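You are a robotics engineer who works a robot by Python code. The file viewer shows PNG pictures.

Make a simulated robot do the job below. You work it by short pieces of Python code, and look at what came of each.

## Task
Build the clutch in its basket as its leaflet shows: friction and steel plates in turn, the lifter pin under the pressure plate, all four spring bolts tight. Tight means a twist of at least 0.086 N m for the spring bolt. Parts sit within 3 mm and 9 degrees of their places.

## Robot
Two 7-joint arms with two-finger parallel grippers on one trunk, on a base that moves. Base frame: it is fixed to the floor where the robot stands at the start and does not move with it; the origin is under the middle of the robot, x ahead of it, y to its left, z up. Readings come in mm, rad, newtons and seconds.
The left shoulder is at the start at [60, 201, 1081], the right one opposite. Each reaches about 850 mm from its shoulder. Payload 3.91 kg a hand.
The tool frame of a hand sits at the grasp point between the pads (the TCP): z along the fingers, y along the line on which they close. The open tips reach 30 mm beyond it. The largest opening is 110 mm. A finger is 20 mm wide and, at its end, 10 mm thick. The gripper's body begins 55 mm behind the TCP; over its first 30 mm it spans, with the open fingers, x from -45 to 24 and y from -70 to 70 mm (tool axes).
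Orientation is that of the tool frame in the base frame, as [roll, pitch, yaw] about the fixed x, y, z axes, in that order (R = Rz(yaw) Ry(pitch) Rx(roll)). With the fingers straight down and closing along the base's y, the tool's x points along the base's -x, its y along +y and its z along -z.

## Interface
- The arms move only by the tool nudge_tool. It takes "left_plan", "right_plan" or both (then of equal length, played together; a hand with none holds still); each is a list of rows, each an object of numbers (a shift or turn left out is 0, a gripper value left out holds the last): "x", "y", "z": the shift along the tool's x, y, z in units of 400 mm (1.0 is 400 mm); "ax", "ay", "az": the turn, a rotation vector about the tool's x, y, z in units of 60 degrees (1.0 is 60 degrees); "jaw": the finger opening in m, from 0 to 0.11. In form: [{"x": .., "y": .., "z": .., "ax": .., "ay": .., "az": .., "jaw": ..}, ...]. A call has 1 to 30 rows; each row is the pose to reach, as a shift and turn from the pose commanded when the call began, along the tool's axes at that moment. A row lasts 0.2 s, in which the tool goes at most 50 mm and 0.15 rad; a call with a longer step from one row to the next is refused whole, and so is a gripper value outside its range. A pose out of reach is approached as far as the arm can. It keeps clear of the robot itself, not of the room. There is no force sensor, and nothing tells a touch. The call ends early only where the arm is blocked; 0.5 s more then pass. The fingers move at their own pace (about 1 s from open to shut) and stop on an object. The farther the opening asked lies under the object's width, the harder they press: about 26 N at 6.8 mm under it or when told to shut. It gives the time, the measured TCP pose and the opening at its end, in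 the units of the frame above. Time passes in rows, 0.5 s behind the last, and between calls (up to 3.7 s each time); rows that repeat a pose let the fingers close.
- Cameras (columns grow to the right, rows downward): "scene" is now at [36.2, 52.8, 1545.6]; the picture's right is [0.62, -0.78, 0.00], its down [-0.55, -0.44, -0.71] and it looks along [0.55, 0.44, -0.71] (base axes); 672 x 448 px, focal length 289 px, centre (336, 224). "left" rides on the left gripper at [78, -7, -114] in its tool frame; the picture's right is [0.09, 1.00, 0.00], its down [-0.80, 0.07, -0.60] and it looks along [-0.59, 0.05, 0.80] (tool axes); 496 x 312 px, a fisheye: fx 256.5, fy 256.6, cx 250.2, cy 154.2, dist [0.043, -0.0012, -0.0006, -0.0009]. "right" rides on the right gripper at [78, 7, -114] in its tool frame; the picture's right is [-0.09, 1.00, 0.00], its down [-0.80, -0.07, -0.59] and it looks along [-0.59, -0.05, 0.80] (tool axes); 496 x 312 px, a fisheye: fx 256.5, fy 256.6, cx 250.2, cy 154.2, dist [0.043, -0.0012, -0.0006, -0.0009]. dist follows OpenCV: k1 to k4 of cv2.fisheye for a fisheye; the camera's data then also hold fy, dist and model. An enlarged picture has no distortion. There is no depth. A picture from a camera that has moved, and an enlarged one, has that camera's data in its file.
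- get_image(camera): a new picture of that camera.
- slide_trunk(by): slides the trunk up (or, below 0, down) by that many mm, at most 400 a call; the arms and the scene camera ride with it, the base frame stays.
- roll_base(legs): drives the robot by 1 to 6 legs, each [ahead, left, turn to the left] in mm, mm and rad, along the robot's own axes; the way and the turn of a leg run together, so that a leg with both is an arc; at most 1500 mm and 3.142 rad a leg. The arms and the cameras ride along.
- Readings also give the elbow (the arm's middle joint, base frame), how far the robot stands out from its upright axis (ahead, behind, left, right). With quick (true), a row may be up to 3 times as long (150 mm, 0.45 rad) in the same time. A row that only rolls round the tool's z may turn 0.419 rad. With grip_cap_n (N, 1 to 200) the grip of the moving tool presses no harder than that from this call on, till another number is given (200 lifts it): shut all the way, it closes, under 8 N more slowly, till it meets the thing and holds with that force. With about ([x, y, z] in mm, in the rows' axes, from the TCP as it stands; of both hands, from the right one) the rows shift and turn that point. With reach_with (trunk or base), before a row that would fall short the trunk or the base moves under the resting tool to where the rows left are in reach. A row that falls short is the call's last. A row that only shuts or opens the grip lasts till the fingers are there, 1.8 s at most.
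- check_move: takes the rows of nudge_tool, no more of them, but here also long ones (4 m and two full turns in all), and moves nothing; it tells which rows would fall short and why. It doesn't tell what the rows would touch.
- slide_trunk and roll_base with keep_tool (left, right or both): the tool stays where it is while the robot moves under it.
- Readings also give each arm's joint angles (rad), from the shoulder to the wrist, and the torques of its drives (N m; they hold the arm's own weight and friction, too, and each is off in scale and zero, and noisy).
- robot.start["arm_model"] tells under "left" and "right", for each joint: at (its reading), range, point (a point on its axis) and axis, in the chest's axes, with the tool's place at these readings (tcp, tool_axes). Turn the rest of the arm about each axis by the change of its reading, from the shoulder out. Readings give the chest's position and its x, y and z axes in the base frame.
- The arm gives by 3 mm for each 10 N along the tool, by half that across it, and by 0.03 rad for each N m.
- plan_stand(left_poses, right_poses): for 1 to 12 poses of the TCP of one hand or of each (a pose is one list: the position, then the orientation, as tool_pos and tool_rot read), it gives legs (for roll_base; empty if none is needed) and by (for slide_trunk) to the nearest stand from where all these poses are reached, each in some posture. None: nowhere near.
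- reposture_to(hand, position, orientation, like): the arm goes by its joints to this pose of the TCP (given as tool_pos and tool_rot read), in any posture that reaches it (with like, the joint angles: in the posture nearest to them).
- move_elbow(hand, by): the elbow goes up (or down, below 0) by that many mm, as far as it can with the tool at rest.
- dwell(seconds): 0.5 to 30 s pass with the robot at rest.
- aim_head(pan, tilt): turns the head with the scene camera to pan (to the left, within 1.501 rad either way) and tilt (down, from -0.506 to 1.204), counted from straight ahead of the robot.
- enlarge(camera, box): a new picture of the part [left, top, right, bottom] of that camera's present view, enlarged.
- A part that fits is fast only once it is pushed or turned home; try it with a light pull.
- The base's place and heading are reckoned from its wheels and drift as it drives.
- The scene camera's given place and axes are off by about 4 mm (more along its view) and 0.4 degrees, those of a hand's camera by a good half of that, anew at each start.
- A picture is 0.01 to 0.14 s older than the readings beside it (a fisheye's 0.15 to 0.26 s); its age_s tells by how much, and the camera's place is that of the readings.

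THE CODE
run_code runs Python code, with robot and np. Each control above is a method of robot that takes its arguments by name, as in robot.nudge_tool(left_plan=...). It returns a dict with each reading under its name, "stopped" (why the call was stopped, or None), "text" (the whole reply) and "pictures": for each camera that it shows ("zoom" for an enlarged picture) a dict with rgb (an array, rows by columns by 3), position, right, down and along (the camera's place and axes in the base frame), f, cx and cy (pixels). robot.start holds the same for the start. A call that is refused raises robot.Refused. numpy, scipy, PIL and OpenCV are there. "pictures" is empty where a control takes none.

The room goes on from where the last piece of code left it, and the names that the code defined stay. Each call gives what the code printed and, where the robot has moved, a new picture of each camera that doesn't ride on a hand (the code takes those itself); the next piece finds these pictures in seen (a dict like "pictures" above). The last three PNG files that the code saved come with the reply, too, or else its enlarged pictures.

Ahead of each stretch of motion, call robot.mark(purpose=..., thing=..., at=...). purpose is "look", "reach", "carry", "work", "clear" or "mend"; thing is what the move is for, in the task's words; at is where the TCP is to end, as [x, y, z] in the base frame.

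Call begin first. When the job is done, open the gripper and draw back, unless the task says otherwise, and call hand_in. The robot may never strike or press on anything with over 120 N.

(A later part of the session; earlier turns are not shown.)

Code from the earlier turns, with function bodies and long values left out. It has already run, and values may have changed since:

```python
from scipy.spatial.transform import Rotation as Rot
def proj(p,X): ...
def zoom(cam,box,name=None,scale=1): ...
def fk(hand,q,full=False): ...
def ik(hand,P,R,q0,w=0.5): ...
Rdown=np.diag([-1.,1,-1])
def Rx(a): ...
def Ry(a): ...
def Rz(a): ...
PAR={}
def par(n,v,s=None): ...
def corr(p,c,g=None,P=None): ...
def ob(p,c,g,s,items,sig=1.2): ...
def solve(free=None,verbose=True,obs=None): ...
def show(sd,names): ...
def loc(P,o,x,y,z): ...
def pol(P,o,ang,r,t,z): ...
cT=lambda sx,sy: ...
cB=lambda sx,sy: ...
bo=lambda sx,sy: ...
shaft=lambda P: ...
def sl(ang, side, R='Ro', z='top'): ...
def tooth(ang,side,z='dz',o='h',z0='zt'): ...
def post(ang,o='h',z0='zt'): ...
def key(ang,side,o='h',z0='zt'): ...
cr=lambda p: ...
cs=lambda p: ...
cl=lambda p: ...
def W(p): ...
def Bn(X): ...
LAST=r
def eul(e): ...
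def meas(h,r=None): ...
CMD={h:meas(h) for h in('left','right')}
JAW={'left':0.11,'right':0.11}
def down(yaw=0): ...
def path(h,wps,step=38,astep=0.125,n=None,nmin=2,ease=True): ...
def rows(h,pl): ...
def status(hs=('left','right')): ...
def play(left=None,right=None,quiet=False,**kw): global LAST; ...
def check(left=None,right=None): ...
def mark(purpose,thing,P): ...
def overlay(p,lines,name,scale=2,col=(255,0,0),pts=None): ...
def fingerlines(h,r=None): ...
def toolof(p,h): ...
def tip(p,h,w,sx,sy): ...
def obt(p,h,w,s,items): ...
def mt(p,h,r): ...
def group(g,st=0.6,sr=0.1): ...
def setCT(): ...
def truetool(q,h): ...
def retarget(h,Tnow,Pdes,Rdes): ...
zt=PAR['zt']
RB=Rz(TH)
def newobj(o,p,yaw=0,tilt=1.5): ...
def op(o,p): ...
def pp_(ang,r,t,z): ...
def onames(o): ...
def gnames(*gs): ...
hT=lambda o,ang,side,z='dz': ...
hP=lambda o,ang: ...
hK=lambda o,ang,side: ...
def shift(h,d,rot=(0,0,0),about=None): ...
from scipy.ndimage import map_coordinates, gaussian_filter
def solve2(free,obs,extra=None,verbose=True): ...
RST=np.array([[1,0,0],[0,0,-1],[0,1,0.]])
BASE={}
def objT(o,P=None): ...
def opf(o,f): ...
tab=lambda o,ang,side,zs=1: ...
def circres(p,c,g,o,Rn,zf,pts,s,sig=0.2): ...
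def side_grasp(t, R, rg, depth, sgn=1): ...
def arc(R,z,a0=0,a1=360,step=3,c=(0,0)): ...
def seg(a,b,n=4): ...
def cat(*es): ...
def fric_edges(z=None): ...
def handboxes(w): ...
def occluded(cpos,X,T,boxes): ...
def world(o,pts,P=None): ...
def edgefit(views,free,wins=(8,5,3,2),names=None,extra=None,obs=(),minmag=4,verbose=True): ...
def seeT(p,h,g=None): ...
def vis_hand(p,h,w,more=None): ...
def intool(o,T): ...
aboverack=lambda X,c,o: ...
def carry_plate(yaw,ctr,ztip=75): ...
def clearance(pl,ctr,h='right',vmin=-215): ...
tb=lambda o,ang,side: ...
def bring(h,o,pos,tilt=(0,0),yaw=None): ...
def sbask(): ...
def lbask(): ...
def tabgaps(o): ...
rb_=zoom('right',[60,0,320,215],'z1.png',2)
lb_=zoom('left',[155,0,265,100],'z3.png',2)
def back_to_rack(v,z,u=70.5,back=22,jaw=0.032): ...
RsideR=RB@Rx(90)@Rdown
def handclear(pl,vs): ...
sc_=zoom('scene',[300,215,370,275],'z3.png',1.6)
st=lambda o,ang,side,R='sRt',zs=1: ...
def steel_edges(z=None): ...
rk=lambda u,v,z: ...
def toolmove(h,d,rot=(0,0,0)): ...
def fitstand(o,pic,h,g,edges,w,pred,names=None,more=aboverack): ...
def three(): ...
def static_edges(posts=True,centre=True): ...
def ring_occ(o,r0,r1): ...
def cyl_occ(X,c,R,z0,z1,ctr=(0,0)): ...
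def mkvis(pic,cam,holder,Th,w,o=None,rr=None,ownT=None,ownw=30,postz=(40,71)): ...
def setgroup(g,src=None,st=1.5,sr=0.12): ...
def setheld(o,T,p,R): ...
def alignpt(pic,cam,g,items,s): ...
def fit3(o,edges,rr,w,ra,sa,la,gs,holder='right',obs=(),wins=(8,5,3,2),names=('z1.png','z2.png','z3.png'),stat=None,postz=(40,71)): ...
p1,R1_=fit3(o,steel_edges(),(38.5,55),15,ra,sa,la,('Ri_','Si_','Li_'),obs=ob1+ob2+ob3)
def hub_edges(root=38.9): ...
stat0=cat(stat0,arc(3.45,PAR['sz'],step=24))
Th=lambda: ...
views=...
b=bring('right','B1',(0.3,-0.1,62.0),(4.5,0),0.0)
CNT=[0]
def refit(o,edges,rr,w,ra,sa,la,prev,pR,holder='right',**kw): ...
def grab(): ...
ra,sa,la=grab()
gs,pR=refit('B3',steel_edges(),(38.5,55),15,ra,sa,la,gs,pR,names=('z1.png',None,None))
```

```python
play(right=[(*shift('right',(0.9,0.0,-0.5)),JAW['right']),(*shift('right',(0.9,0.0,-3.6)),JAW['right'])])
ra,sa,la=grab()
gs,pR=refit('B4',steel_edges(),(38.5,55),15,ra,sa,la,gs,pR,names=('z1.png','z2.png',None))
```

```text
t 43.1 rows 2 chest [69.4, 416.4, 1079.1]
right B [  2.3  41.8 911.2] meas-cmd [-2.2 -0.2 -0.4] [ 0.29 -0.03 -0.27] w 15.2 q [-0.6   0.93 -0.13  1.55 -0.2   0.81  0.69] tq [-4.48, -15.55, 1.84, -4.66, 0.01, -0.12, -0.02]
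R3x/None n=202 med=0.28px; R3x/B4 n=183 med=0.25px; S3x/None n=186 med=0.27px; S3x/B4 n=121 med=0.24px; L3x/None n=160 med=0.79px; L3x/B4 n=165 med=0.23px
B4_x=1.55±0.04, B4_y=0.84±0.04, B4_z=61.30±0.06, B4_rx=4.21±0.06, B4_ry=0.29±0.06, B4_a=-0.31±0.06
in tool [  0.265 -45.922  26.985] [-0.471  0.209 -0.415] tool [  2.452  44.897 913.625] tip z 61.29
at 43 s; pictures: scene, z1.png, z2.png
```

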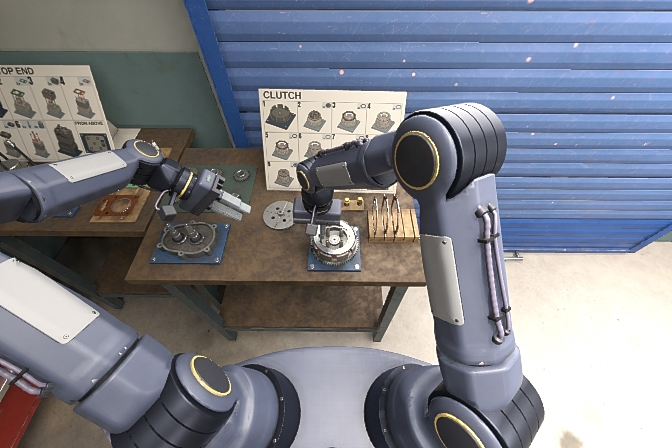

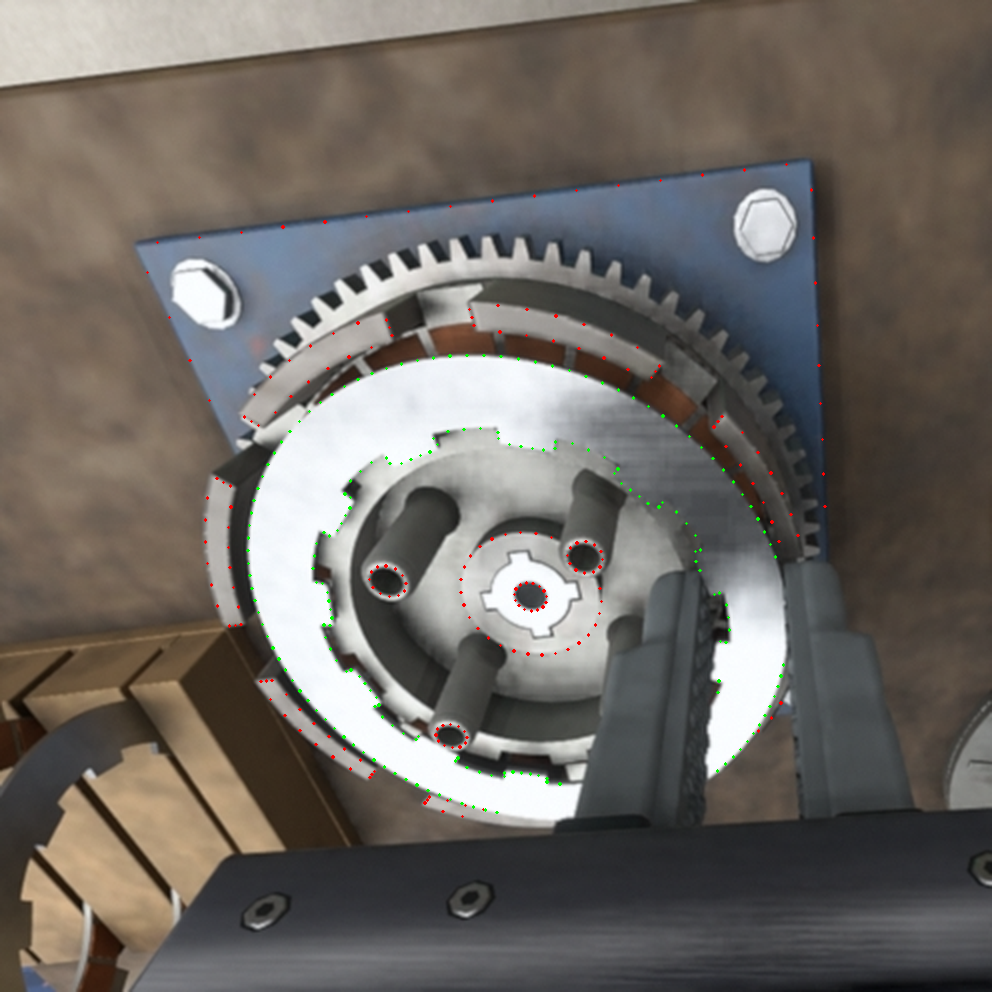

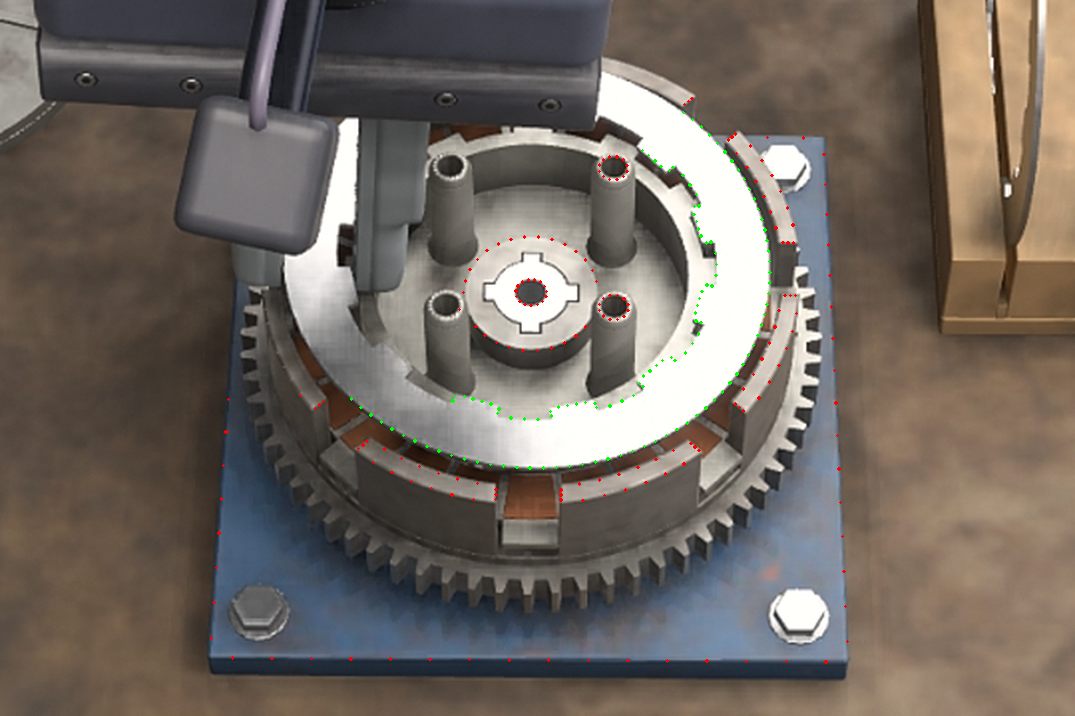

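```python
ra,sa,la=grab()
gs,pR=refit('B5',steel_edges(),(38.5,55),15,ra,sa,la,gs,pR,names=None)
print(ra['position'],Bn(seeT(ra,'right')[0]))
for g in('Ri_','R1x','R2x','R3x','R4x'): print(g,[round(PAR[n],2) for n in gnames(g)])
print(LAST['text'])
```

```text
R4x/None n=202 med=0.43px; R4x/B5 n=185 med=0.25px; S4x/None n=185 med=0.28px; S4x/B5 n=121 med=0.25px; L4x/None n=159 med=0.72px; L4x/B5 n=165 med=0.22px
B5_x=1.55±0.04, B5_y=0.84±0.04, B5_z=61.33±0.06, B5_rx=4.22±0.06, B5_ry=0.32±0.06, B5_a=-0.32±0.06
in tool [  0.276 -45.905  26.954] [-0.472  0.241 -0.395] tool [  2.444  44.882 913.618] tip z 61.28
[ 423.4  566.  1027. ] [  1.245  43.076 913.248]
Ri_ [1.67, 1.11, -1.05, -0.09, -0.29, -0.15]
R1x [2.66, -0.11, -1.21, -0.32, 0.26, 0.56]
R2x [1.92, -0.54, -0.07, -0.33, 0.02, 0.01]
R3x [2.05, 0.91, 0.4, 0.02, 0.04, -0.02]
R4x [2.01, 0.89, 0.4, 0.03, 0.03, -0.01]
time_s: 43.1
left_tool_pos: [447.7, 772.0, 995.3]
left_tool_rot: [-2.354, -0.004, -2.863]
left_grip_width: 30.6
left_joint angles: [0.768, 0.606, 0.609, 1.623, 0.101, 1.114, -0.284]
left_joint torques: [-5.37, -11.86, 5.52, -4.06, 0.45, 0.43, -0.03]
left_elbow: [138.7, 875.1, 1294.3]
right_tool_pos: [499.2, 585.5, 911.2]
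right_tool_rot: [3.075, -0.003, -2.879]
right_grip_width: 15.2
right_joint angles: [-0.602, 0.932, -0.127, 1.553, -0.197, 0.813, 0.689]
right_joint torques: [-4.48, -15.55, 1.84, -4.66, 0.01, -0.12, -0.02]
right_elbow: [380.4, 372.8, 1320.4]
right joints allow a turn about the tool's z of: [3.142, -4.189]
trunk travel left (down, up): [-525.0, 65.0]
robot x, y, heading: [66.6, 414.9, 0.283]
stands out: [521.0, 287.0, 496.0, 296.0]
chest position: [69.4, 416.4, 1079.1]
chest axes: [[0.9587, 0.2844, -0.0021], [-0.2844, 0.9587, -0.0012], [0.0017, 0.0017, 1.0]]
head pan, tilt: [-0.002, 0.949]
at 43 s; pictures: 148_zoom.png, 149_zoom.png, 150_zoom.png
```

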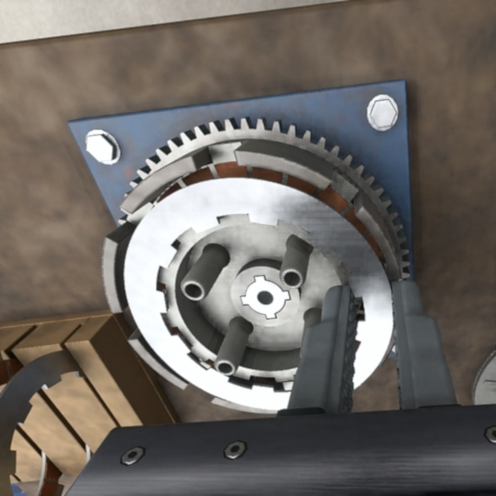

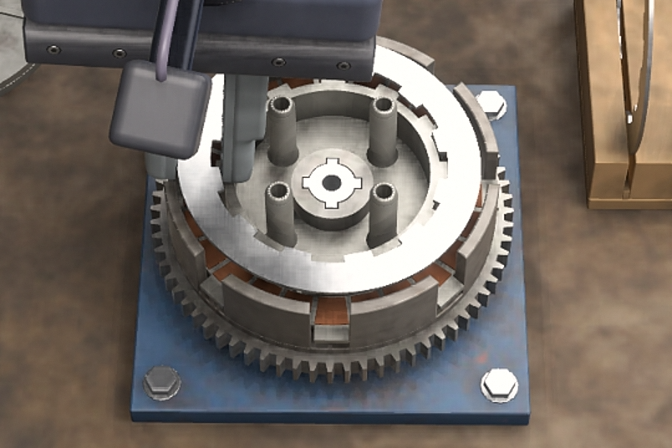

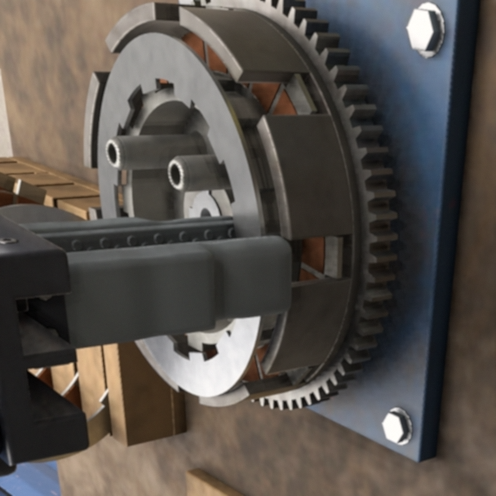

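```python
play(right=[(*shift('right',(-1.25,-0.85,-0.8)),JAW['right'])])
ra,sa,la=grab()
gs,pR=refit('B6',steel_edges(),(38.5,55),15,ra,sa,la,gs,pR,names=('z1.png',None,None))
print(Bn(seeT(ra,'right')[0]),Bn(CMD['right'][0]),LAST['right_joint angles'])
```

```text
t 43.6 rows 1 chest [69.4, 416.5, 1079.1]
right B [  0.7  41.9 911.3] meas-cmd [-2.6  0.8  0.5] [ 0.29 -0.03 -0.27] w 15.2 q [-0.6   0.93 -0.13  1.56 -0.2   0.8   0.69] tq [-4.85, -16.08, 1.65, -4.17, 0.01, -0.07, 0.0]
R5x/None n=206 med=0.50px; R5x/B6 n=185 med=0.24px; S5x/None n=176 med=0.38px; S5x/B6 n=122 med=0.24px; L5x/None n=163 med=0.72px; L5x/B6 n=172 med=0.23px
B6_x=0.33±0.04, B6_y=-0.49±0.05, B6_z=59.61±0.07, B6_rx=4.31±0.06, B6_ry=0.22±0.06, B6_a=-0.33±0.07
in tool [  0.242 -46.002  27.109] [-0.501  0.205 -0.385] tool [  1.161  43.607 912.112] tip z 59.78
[  1.093  39.84  910.762] [  3.289  41.072 910.795] [-0.602, 0.929, -0.129, 1.564, -0.197, 0.805, 0.689]
at 44 s; pictures: scene, z1.png
```

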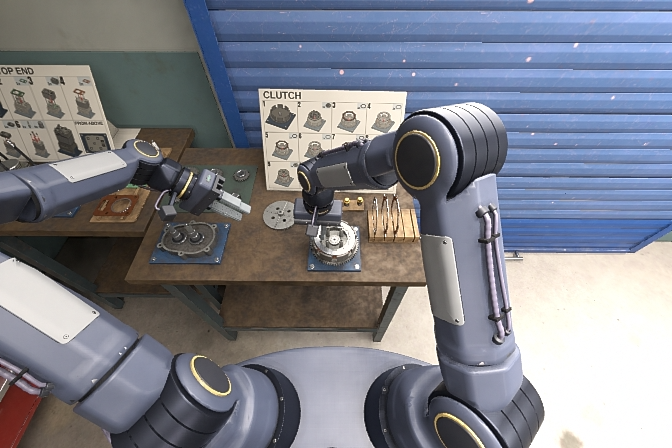

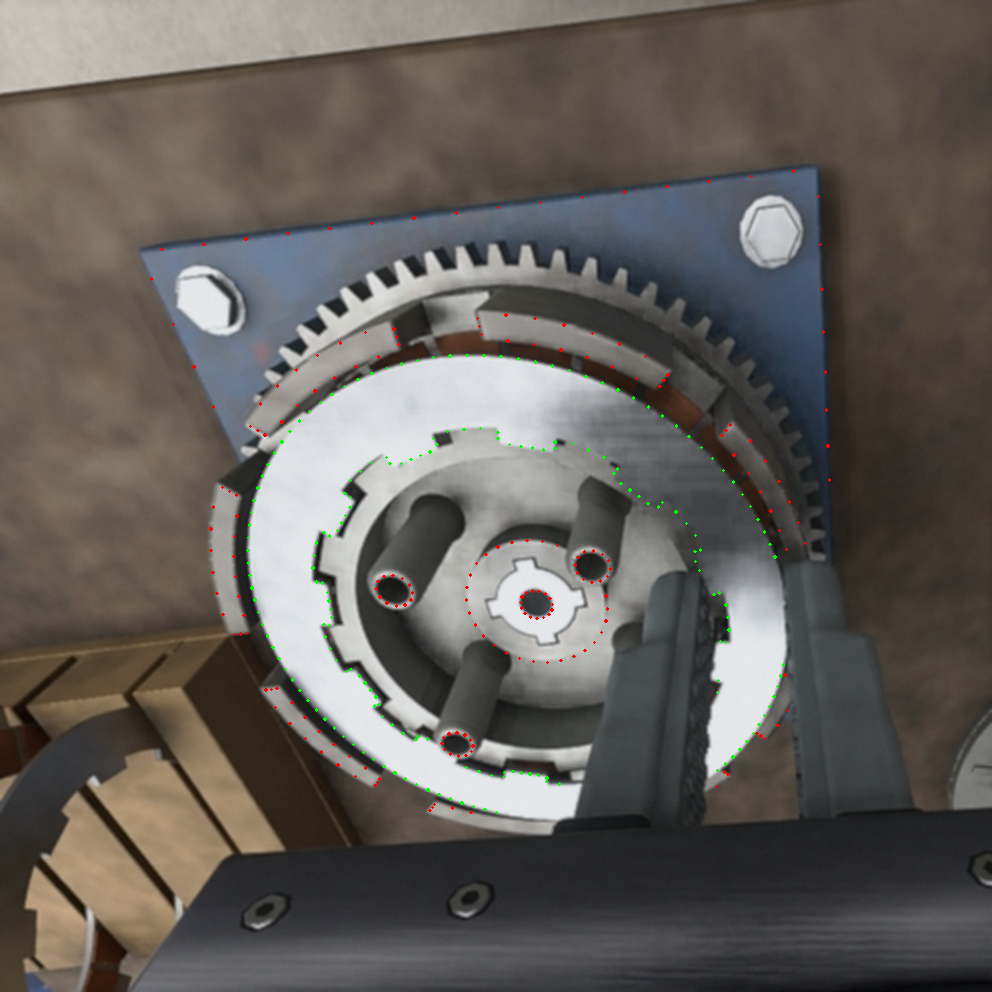

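```python
zoom('right',[140,85,250,195],'z1.png',2); zoom('scene',[332,222,364,258],'z2.png',1.6);
```

```text
at 44 s; pictures: z1.png, z2.png
```

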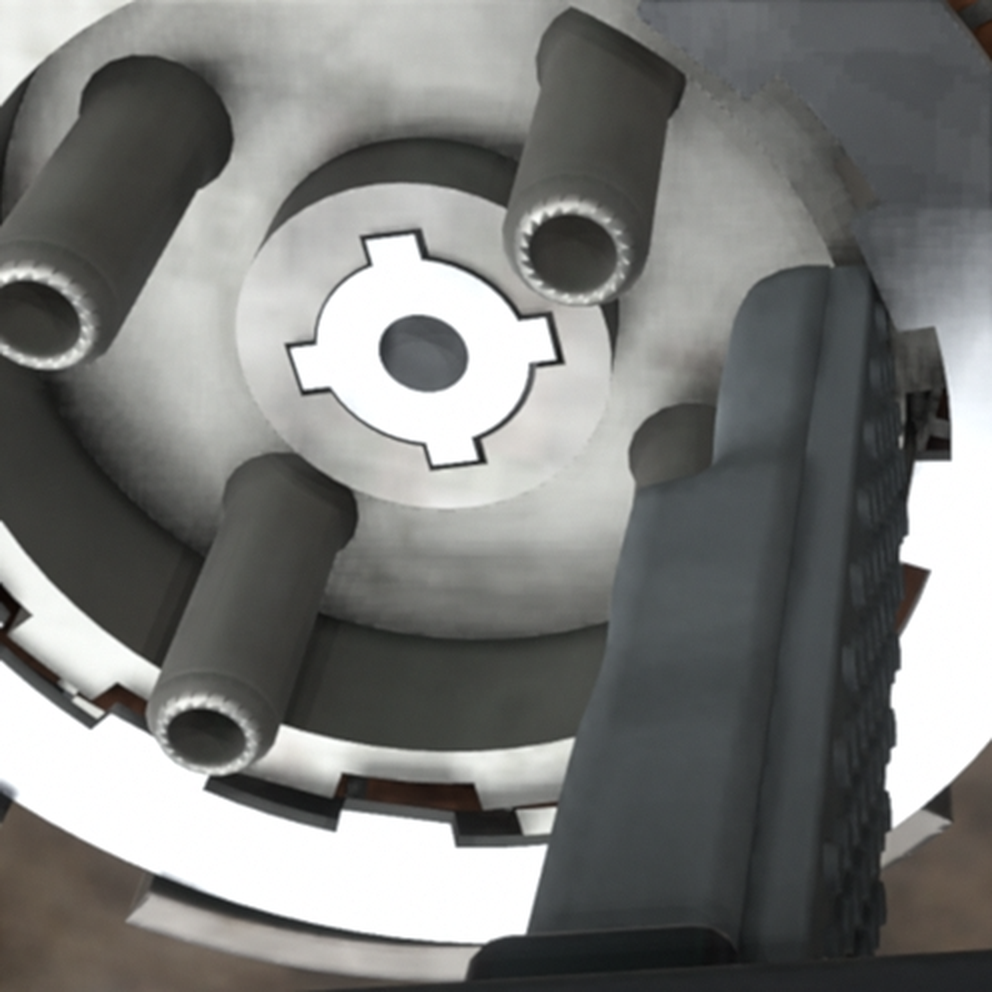

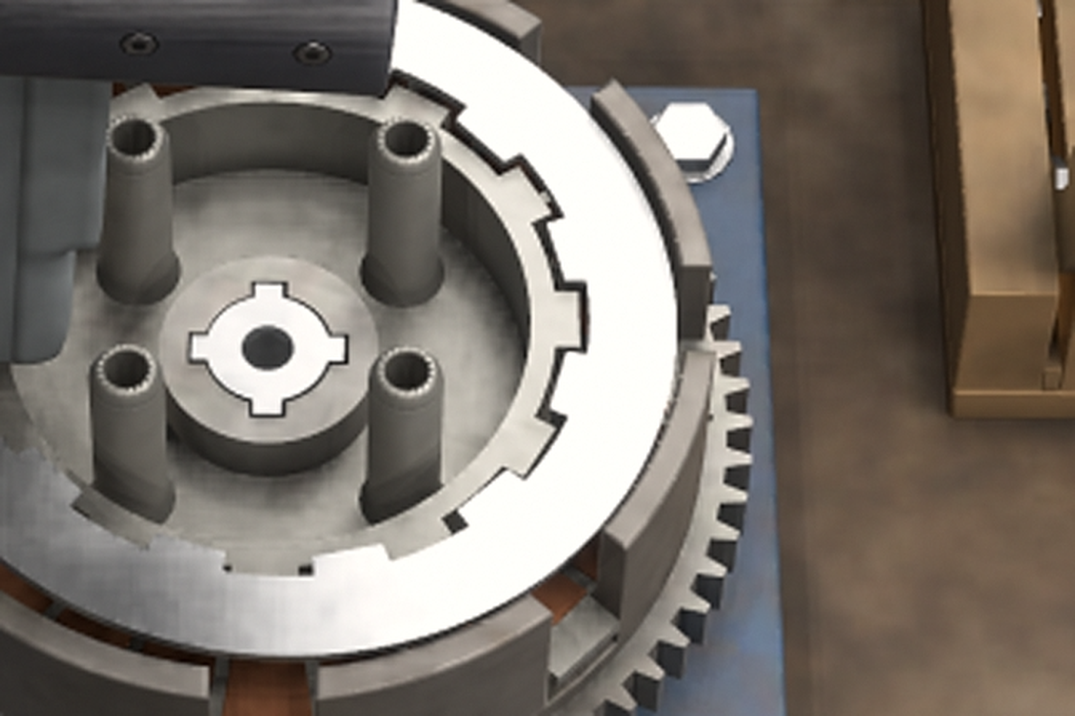

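```python
a=shift('right',(0,0.4,0))
mark('clear','first steel plate',a[0])
play(right=[(*a,JAW['right']),(*a,0.0205)])
ra,sa,la=three()
```

```text
t 44.6 rows 2 chest [69.4, 416.5, 1079.1]
right B [  1.7  41.4 910.1] meas-cmd [-1.6 -0.1 -0.7] [ 0.18  0.08 -0.27] w 19.8 q [-0.6   0.93 -0.13  1.56 -0.2   0.81  0.69] tq [-4.84, -16.03, 1.83, -4.21, 0.04, 0.06, 0.02]
at 45 s; pictures: scene, z1.png, z2.png, z3.png
```

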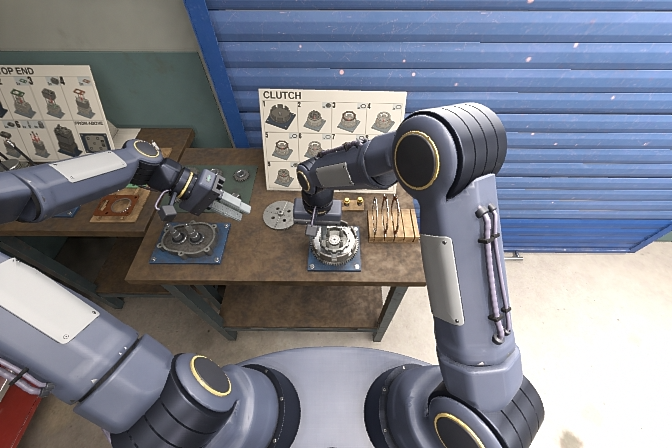

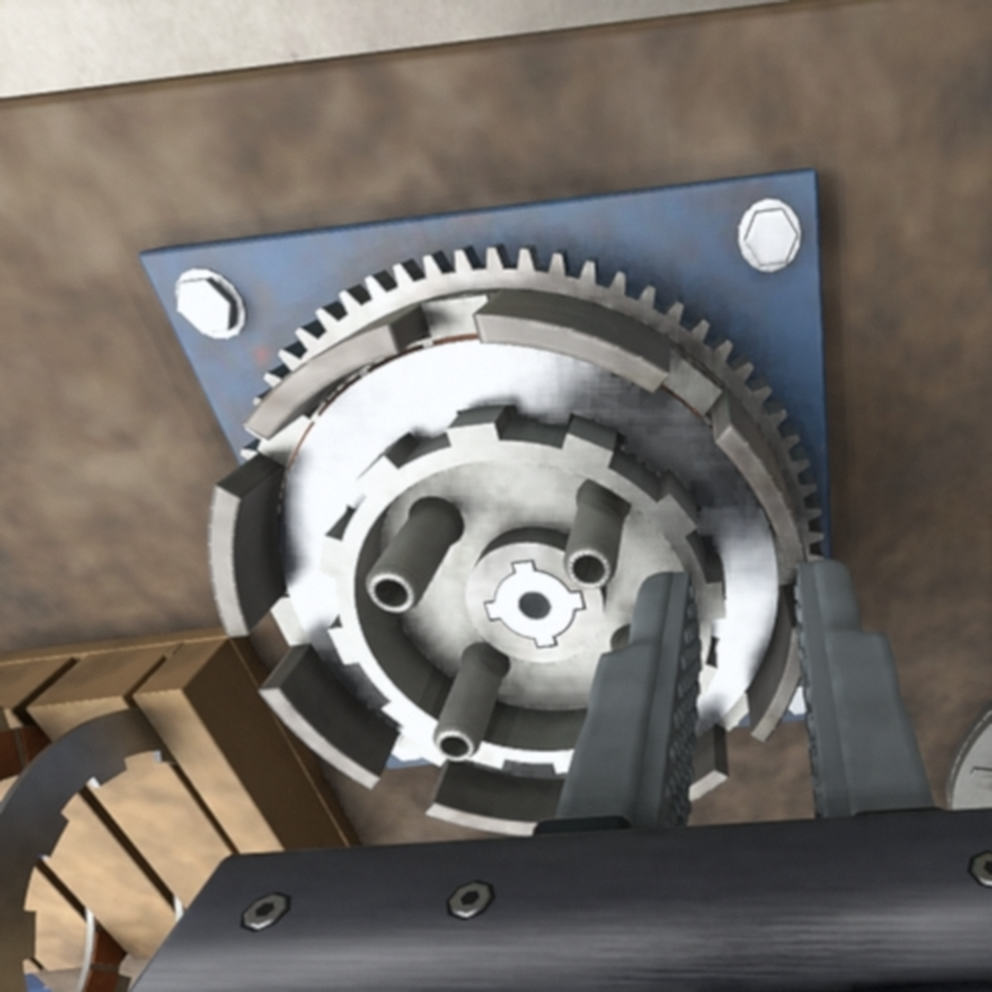

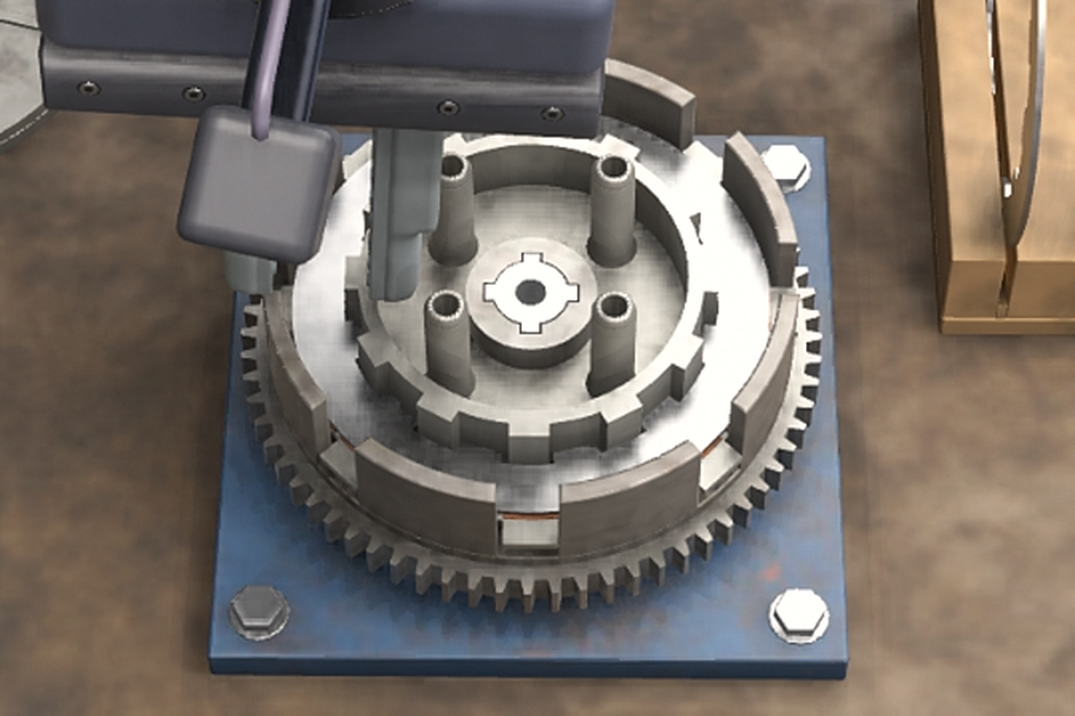

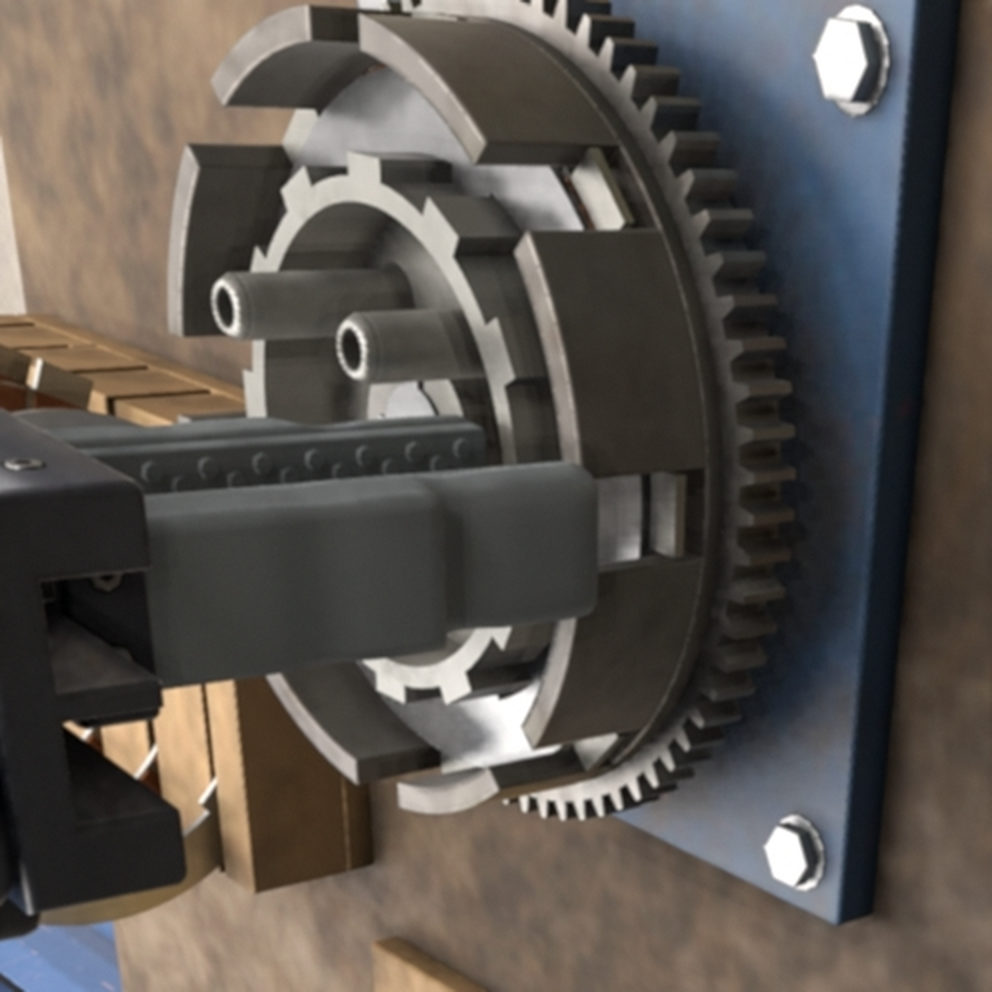

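```python
def to_rim(vc,zc,uc=73.3,jaw=0.028):
    P0,R0=CMD['right']; b=Bn(P0); vt=vc-16
    return [(P0+[0,0,30],R0,JAW['right']),(W((b[0]+14,b[1]-38,992)),down(6),0.022),(W((42,max(-125,vt+92),1010)),RB@Rx(30)@Rdown,jaw),(W((uc-3,vt-2,988)),RB@Rx(74)@Rdown),(W((uc,vt-3,zc+8)),RsideR),(W((uc,vc,zc)),RsideR)]
pr_=path('right',to_rim(-197,937.7),step=38,astep=0.135)
print(len(pr_),handclear(pr_,(-111,-139,-167)))
pr_=pr_[:-1]+[(W((73.3,-206,938.5)),RsideR,0.028),pr_[-1]]
print([Bn(p[0]).round() for p in pr_[-6:]])
```

```text
17 [84, 96, 105, 82, 56, 33, 27, 25, 26, 19, 22, 27, 29, 24, 20, 15, 0]
[array([  69., -214.,  991.]), array([  72., -215.,  980.]), array([  73., -216.,  957.]), array([  73., -212.,  943.]), array([  73., -206.,  938.]), array([  73., -197.,  938.])]
at 45 s; pictures: none, as the robot has not moved
```

```python
mark('reach','second friction plate',pr_[-1][0])
play(right=pr_)
rs=zoom('right',[70,20,310,215])
ss=zoom('scene',[385,185,425,225],'z2.png',1.6)
o='F3'; BASE[o]=RST; newobj(o,(69.5,-167,65),0,3)
PAR['fRo']=54.35; PAR['fRi']=42.9
p_,R_=fitstand(o,rs,'right','Rk',fric_edges(),28,(0,-48.5,26.3),['z1.png'])
```

```text
t 49.3 rows 18 chest [69.6, 414.3, 1079.6]
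right B [  68.9 -196.2  937.9] meas-cmd [-4.4  0.8  0.2] [0.1  0.11 0.17] w 28.1 q [ 0.68  1.12  0.37  1.26  0.74  1.47 -0.76] tq [-4.99, -18.16, 5.03, -1.92, 0.93, 0.77, -0.01]
Rk/F3 n=123 med=0.50px

in tool [  0.05  -52.009  27.75 ] [ 0.04  -0.069 -0.068] tool [  69.644 -194.786  939.389]
at 49 s; pictures: scene, z2.png, z1.png
```

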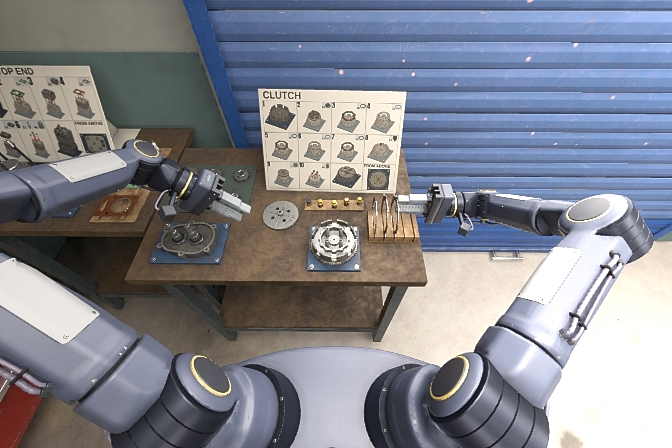

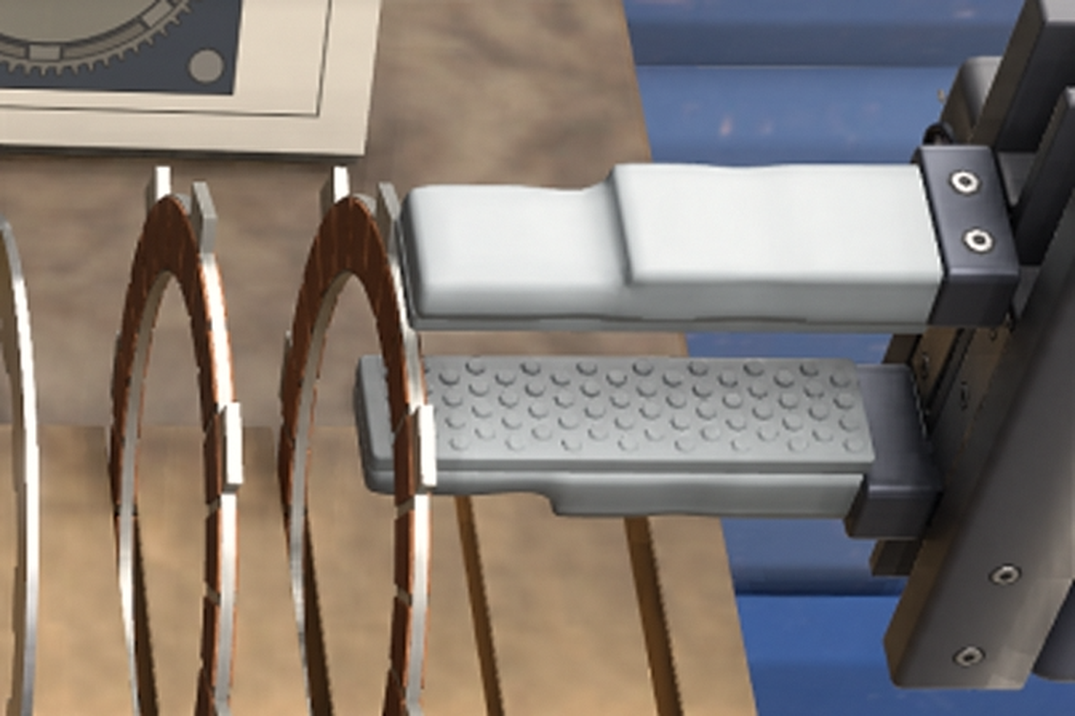

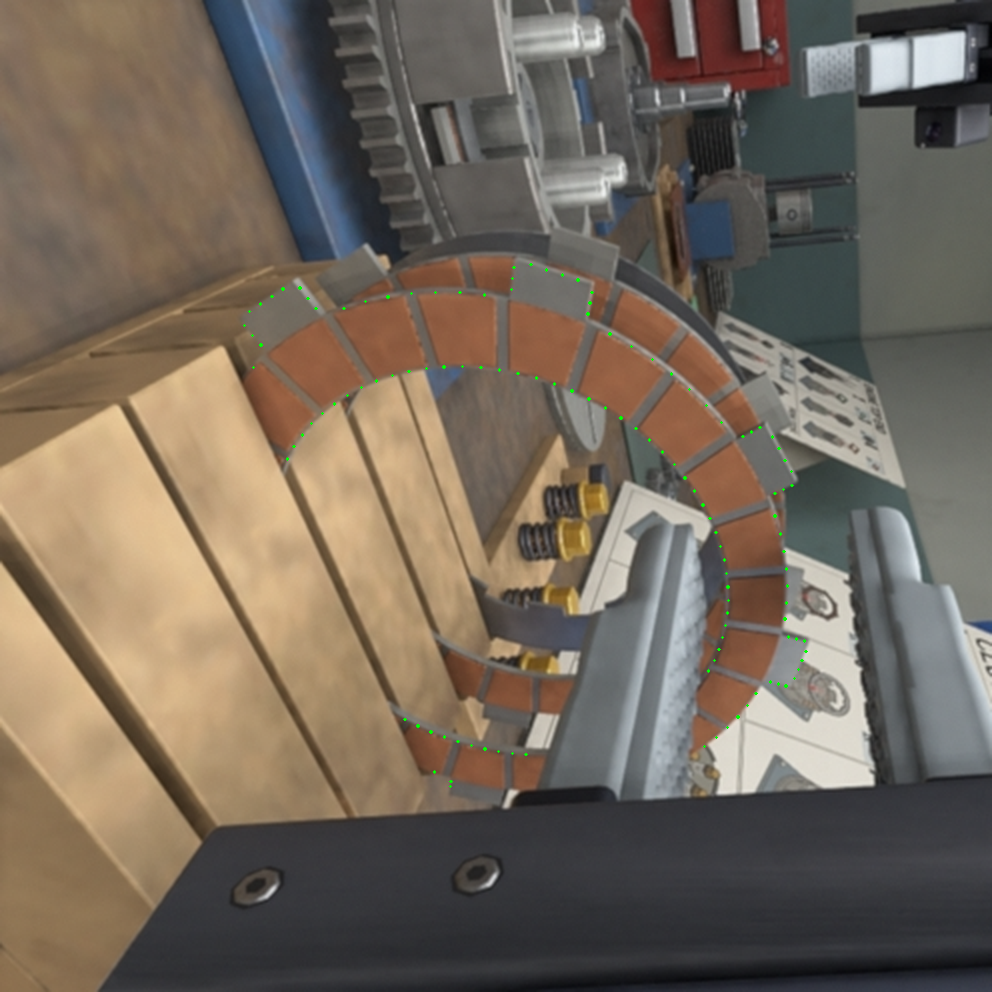

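```python
a=toolmove('right',(0,-3.1,2.0))
play(right=[(*a,0.022),(*a,0.004)])
rs=zoom('right',[70,20,310,215])
p_,R_=fitstand('F3',rs,'right','Rl',fric_edges(),11,(0,-48.3,25.8),['z1.png'])
```

```text
t 50.2 rows 2 chest [69.5, 414.3, 1079.6]
right B [  69.8 -195.2  934. ] meas-cmd [-3.5 -0.2 -0.6] [0.22 0.11 0.06] w 10.4 q [ 0.68  1.13  0.37  1.26  0.74  1.47 -0.76] tq [-4.89, -16.97, 4.57, -2.05, 0.65, 0.72, 0.04]
Rl/F3 n=94 med=0.46px

in tool [ -0.699 -47.757  23.76 ] [ 0.244  0.09  -0.233] tool [  68.957 -190.962  935.058]
at 50 s; pictures: scene, z1.png
```

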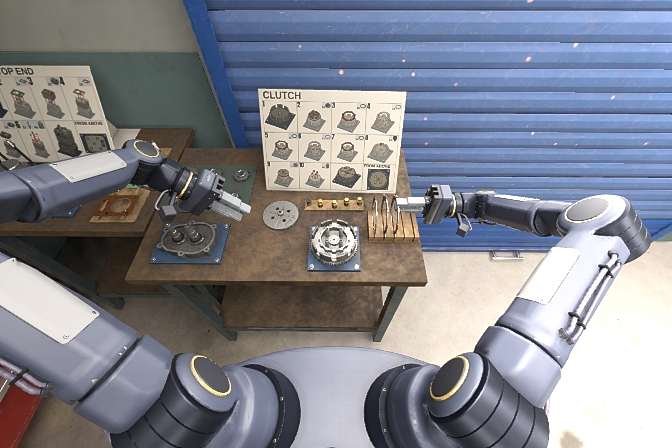

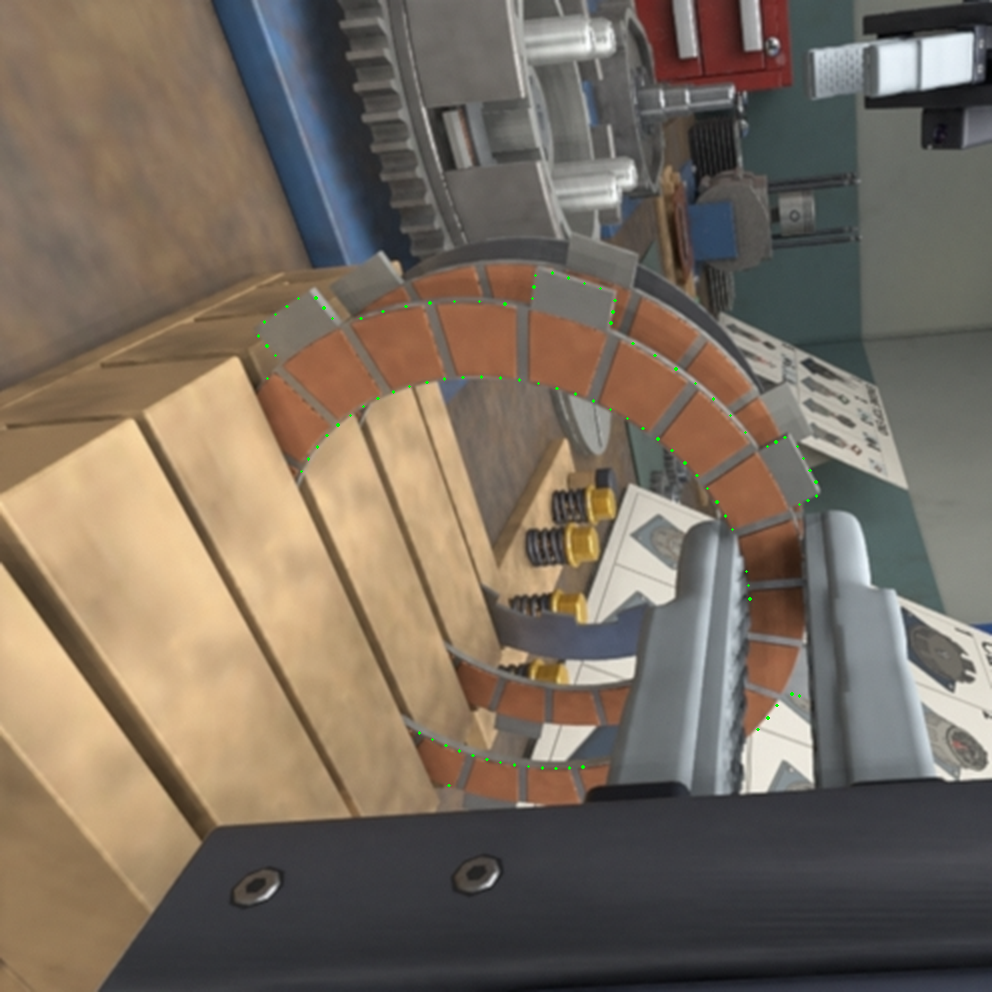

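```python
OFFD={'right':(np.array([-1.8,2.3,1.3]),np.array([0.3,0.2,0.0])),'left':(np.array([-2.3,1.5,1.0]),np.array([0.,0.1,0.2]))}
def cmd_for(h,pR,pos,tilt,yaw):
    Rd=RB@Rot.from_rotvec(np.radians([tilt[0],tilt[1],0])).as_matrix()@Rz(yaw); Rt=Rd@pR[1].T; Pt=W((pos[0],pos[1],zt+pos[2]))-Rt@pR[0]
    return Pt-RB@OFFD[h][0],RB@Rot.from_rotvec(-np.radians(OFFD[h][1])).as_matrix()@RB.T@Rt
pR=(np.array([-0.65,-48.2,24.5]),R_)
# plate frame yaw that goes with hand yaw 22.5
w=carry_plate(22.5,pR[0]); w[-1]=cmd_for('right',pR,(0.1,0,71.5),(2.8*0.924,2.8*0.383),22.5)
print(Bn(w[-1][0]),np.degrees(Rot.from_matrix(RB.T@w[-1][1]@Rdown.T).as_rotvec()))
pr_=path('right',w,step=36,astep=0.135); print(len(pr_),clearance(pr_,pR[0],vmin=-150))
```

```text
[-16.477  40.78  919.625] [ 2.686  0.376 22.263]
21 [26, 28, 34, 37, 40, 41, 42, 43, 43, 42, 41, 41, 43, 40, 32, 31, 39, 50, 54, 51, 49]
at 50 s; pictures: none, as the robot has not moved
```

```python
mark('carry','second friction plate',pr_[-1][0]-[0,0,7])
play(right=pr_)
ra,sa,la=grab()
def coarse(pic,cam,g,edges,vis,rng=14):
    """lock a camera on the fixed edges by a search over image shifts"""
    q=corr(pic,cam,g); X=world(None,edges[0]); ok=vis(X,q['position'],None); uv=proj(q,X)[ok]; t2=proj(q,world(None,edges[0]+0.1*edges[1]))[ok]-uv; t2/=np.linalg.norm(t2,axis=1)[:,None]; n=np.c_[-t2[:,1],t2[:,0]]
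    im=gaussian_filter(pic['rgb'].astype(float).mean(2),1.0); gy,gx=np.gradient(im); best=(-1,0,0)
    for dx in np.arange(-rng,rng+.1,1):
        for dy in np.arange(-rng,rng+.1,1):
            c=[uv[:,1]+dy-.5,uv[:,0]+dx-.5]; s=np.minimum(np.abs(map_coordinates(gx,c,order=1)*n[:,0]+map_coordinates(gy,c,order=1)*n[:,1]),12).mean()
            if s>best[0]: best=(s,dx,dy)
    dist=np.median((X[ok]-q['position'])@q['along'])
    PAR[g+'_t0']-=best[1]*dist/pic['f']; PAR[g+'_t1']-=best[2]*dist/pic['f']; return best
def refit(o,edges,rr,w,ra,sa,la,prev,pR,holder='right',**kw):
    CNT[0]+=1; gs=tuple(f'{k}{CNT[0]}x' for k in'RSL'); other='left' if holder=='right' else 'right'
    for g,s in zip(gs,prev): setgroup(g,s)
    for n in gnames(gs[0])[3:]: pass
    stat=kw.get('stat'); stat=static_edges() if stat is None else stat; pz=kw.get('postz',(40,71))
    setheld(o,seeT(ra,holder,gs[0]),*pR); Th=lambda:seeT(ra,holder,gs[0])
    for pic,cam,g in((ra,holder,gs[0]),(sa,'scene',gs[1]),(la,other,gs[2])):
        if pic is None: continue
        v=mkvis(pic,cam,holder,Th,w,o,rr,lambda:seeT(la,other,gs[2]),LAST[other+'_grip_width'],postz=pz)
        coarse(pic,cam,g,stat,v)
        edgefit([(pic,cam,g,[(None,stat)],v)],gnames(g),wins=(5,3),verbose=False)
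        if cam==holder: setheld(o,Th(),*pR)
    out=fit3(o,edges,rr,w,ra,sa,la,gs,holder,wins=kw.pop('wins',(6,4,3,2)),**kw); return gs,out
gs,pR=refit('C1',fric_edges(),(42,60),10.4,ra,sa,la,gs,pR); tabgaps('C1')
```

```text
t 55.5 rows 21 chest [68.8, 415.5, 1078.7]
right B [-19.   42.6 917.5] meas-cmd [-2.5  1.8 -2.1] [ 0.16  0.16 -0.03] w 10.4 q [-0.55  0.89  0.    1.61 -0.34  0.84  0.43] tq [-4.45, -15.29, 2.4, -4.2, 0.0, 0.01, -0.02]
R6x/None n=138 med=0.35px; R6x/C1 n=156 med=0.65px; S6x/None n=86 med=0.47px; S6x/C1 n=84 med=0.53px; L6x/None n=105 med=0.51px; L6x/C1 n=160 med=0.59px
C1_x=-0.25±0.06, C1_y=1.33±0.07, C1_z=68.67±0.08, C1_rx=2.58±0.08, C1_ry=0.88±0.07, C1_a=22.21±0.06
in tool [ -0.578 -48.587  25.238] [ 0.308 -0.01   0.063] tool [-18.731  44.747 918.842] tip z 66.48
['45: 0.78 z69.9', '90: -0.07 z71.3', '135: -1.02 z71.2', '180: -1.60 z69.6', '225: -1.46 z67.5', '270: -0.58 z66.1', '315: 0.50 z66.2', '0: 1.05 z67.8']
at 55 s; pictures: scene, z1.png, z2.png, z3.png
```

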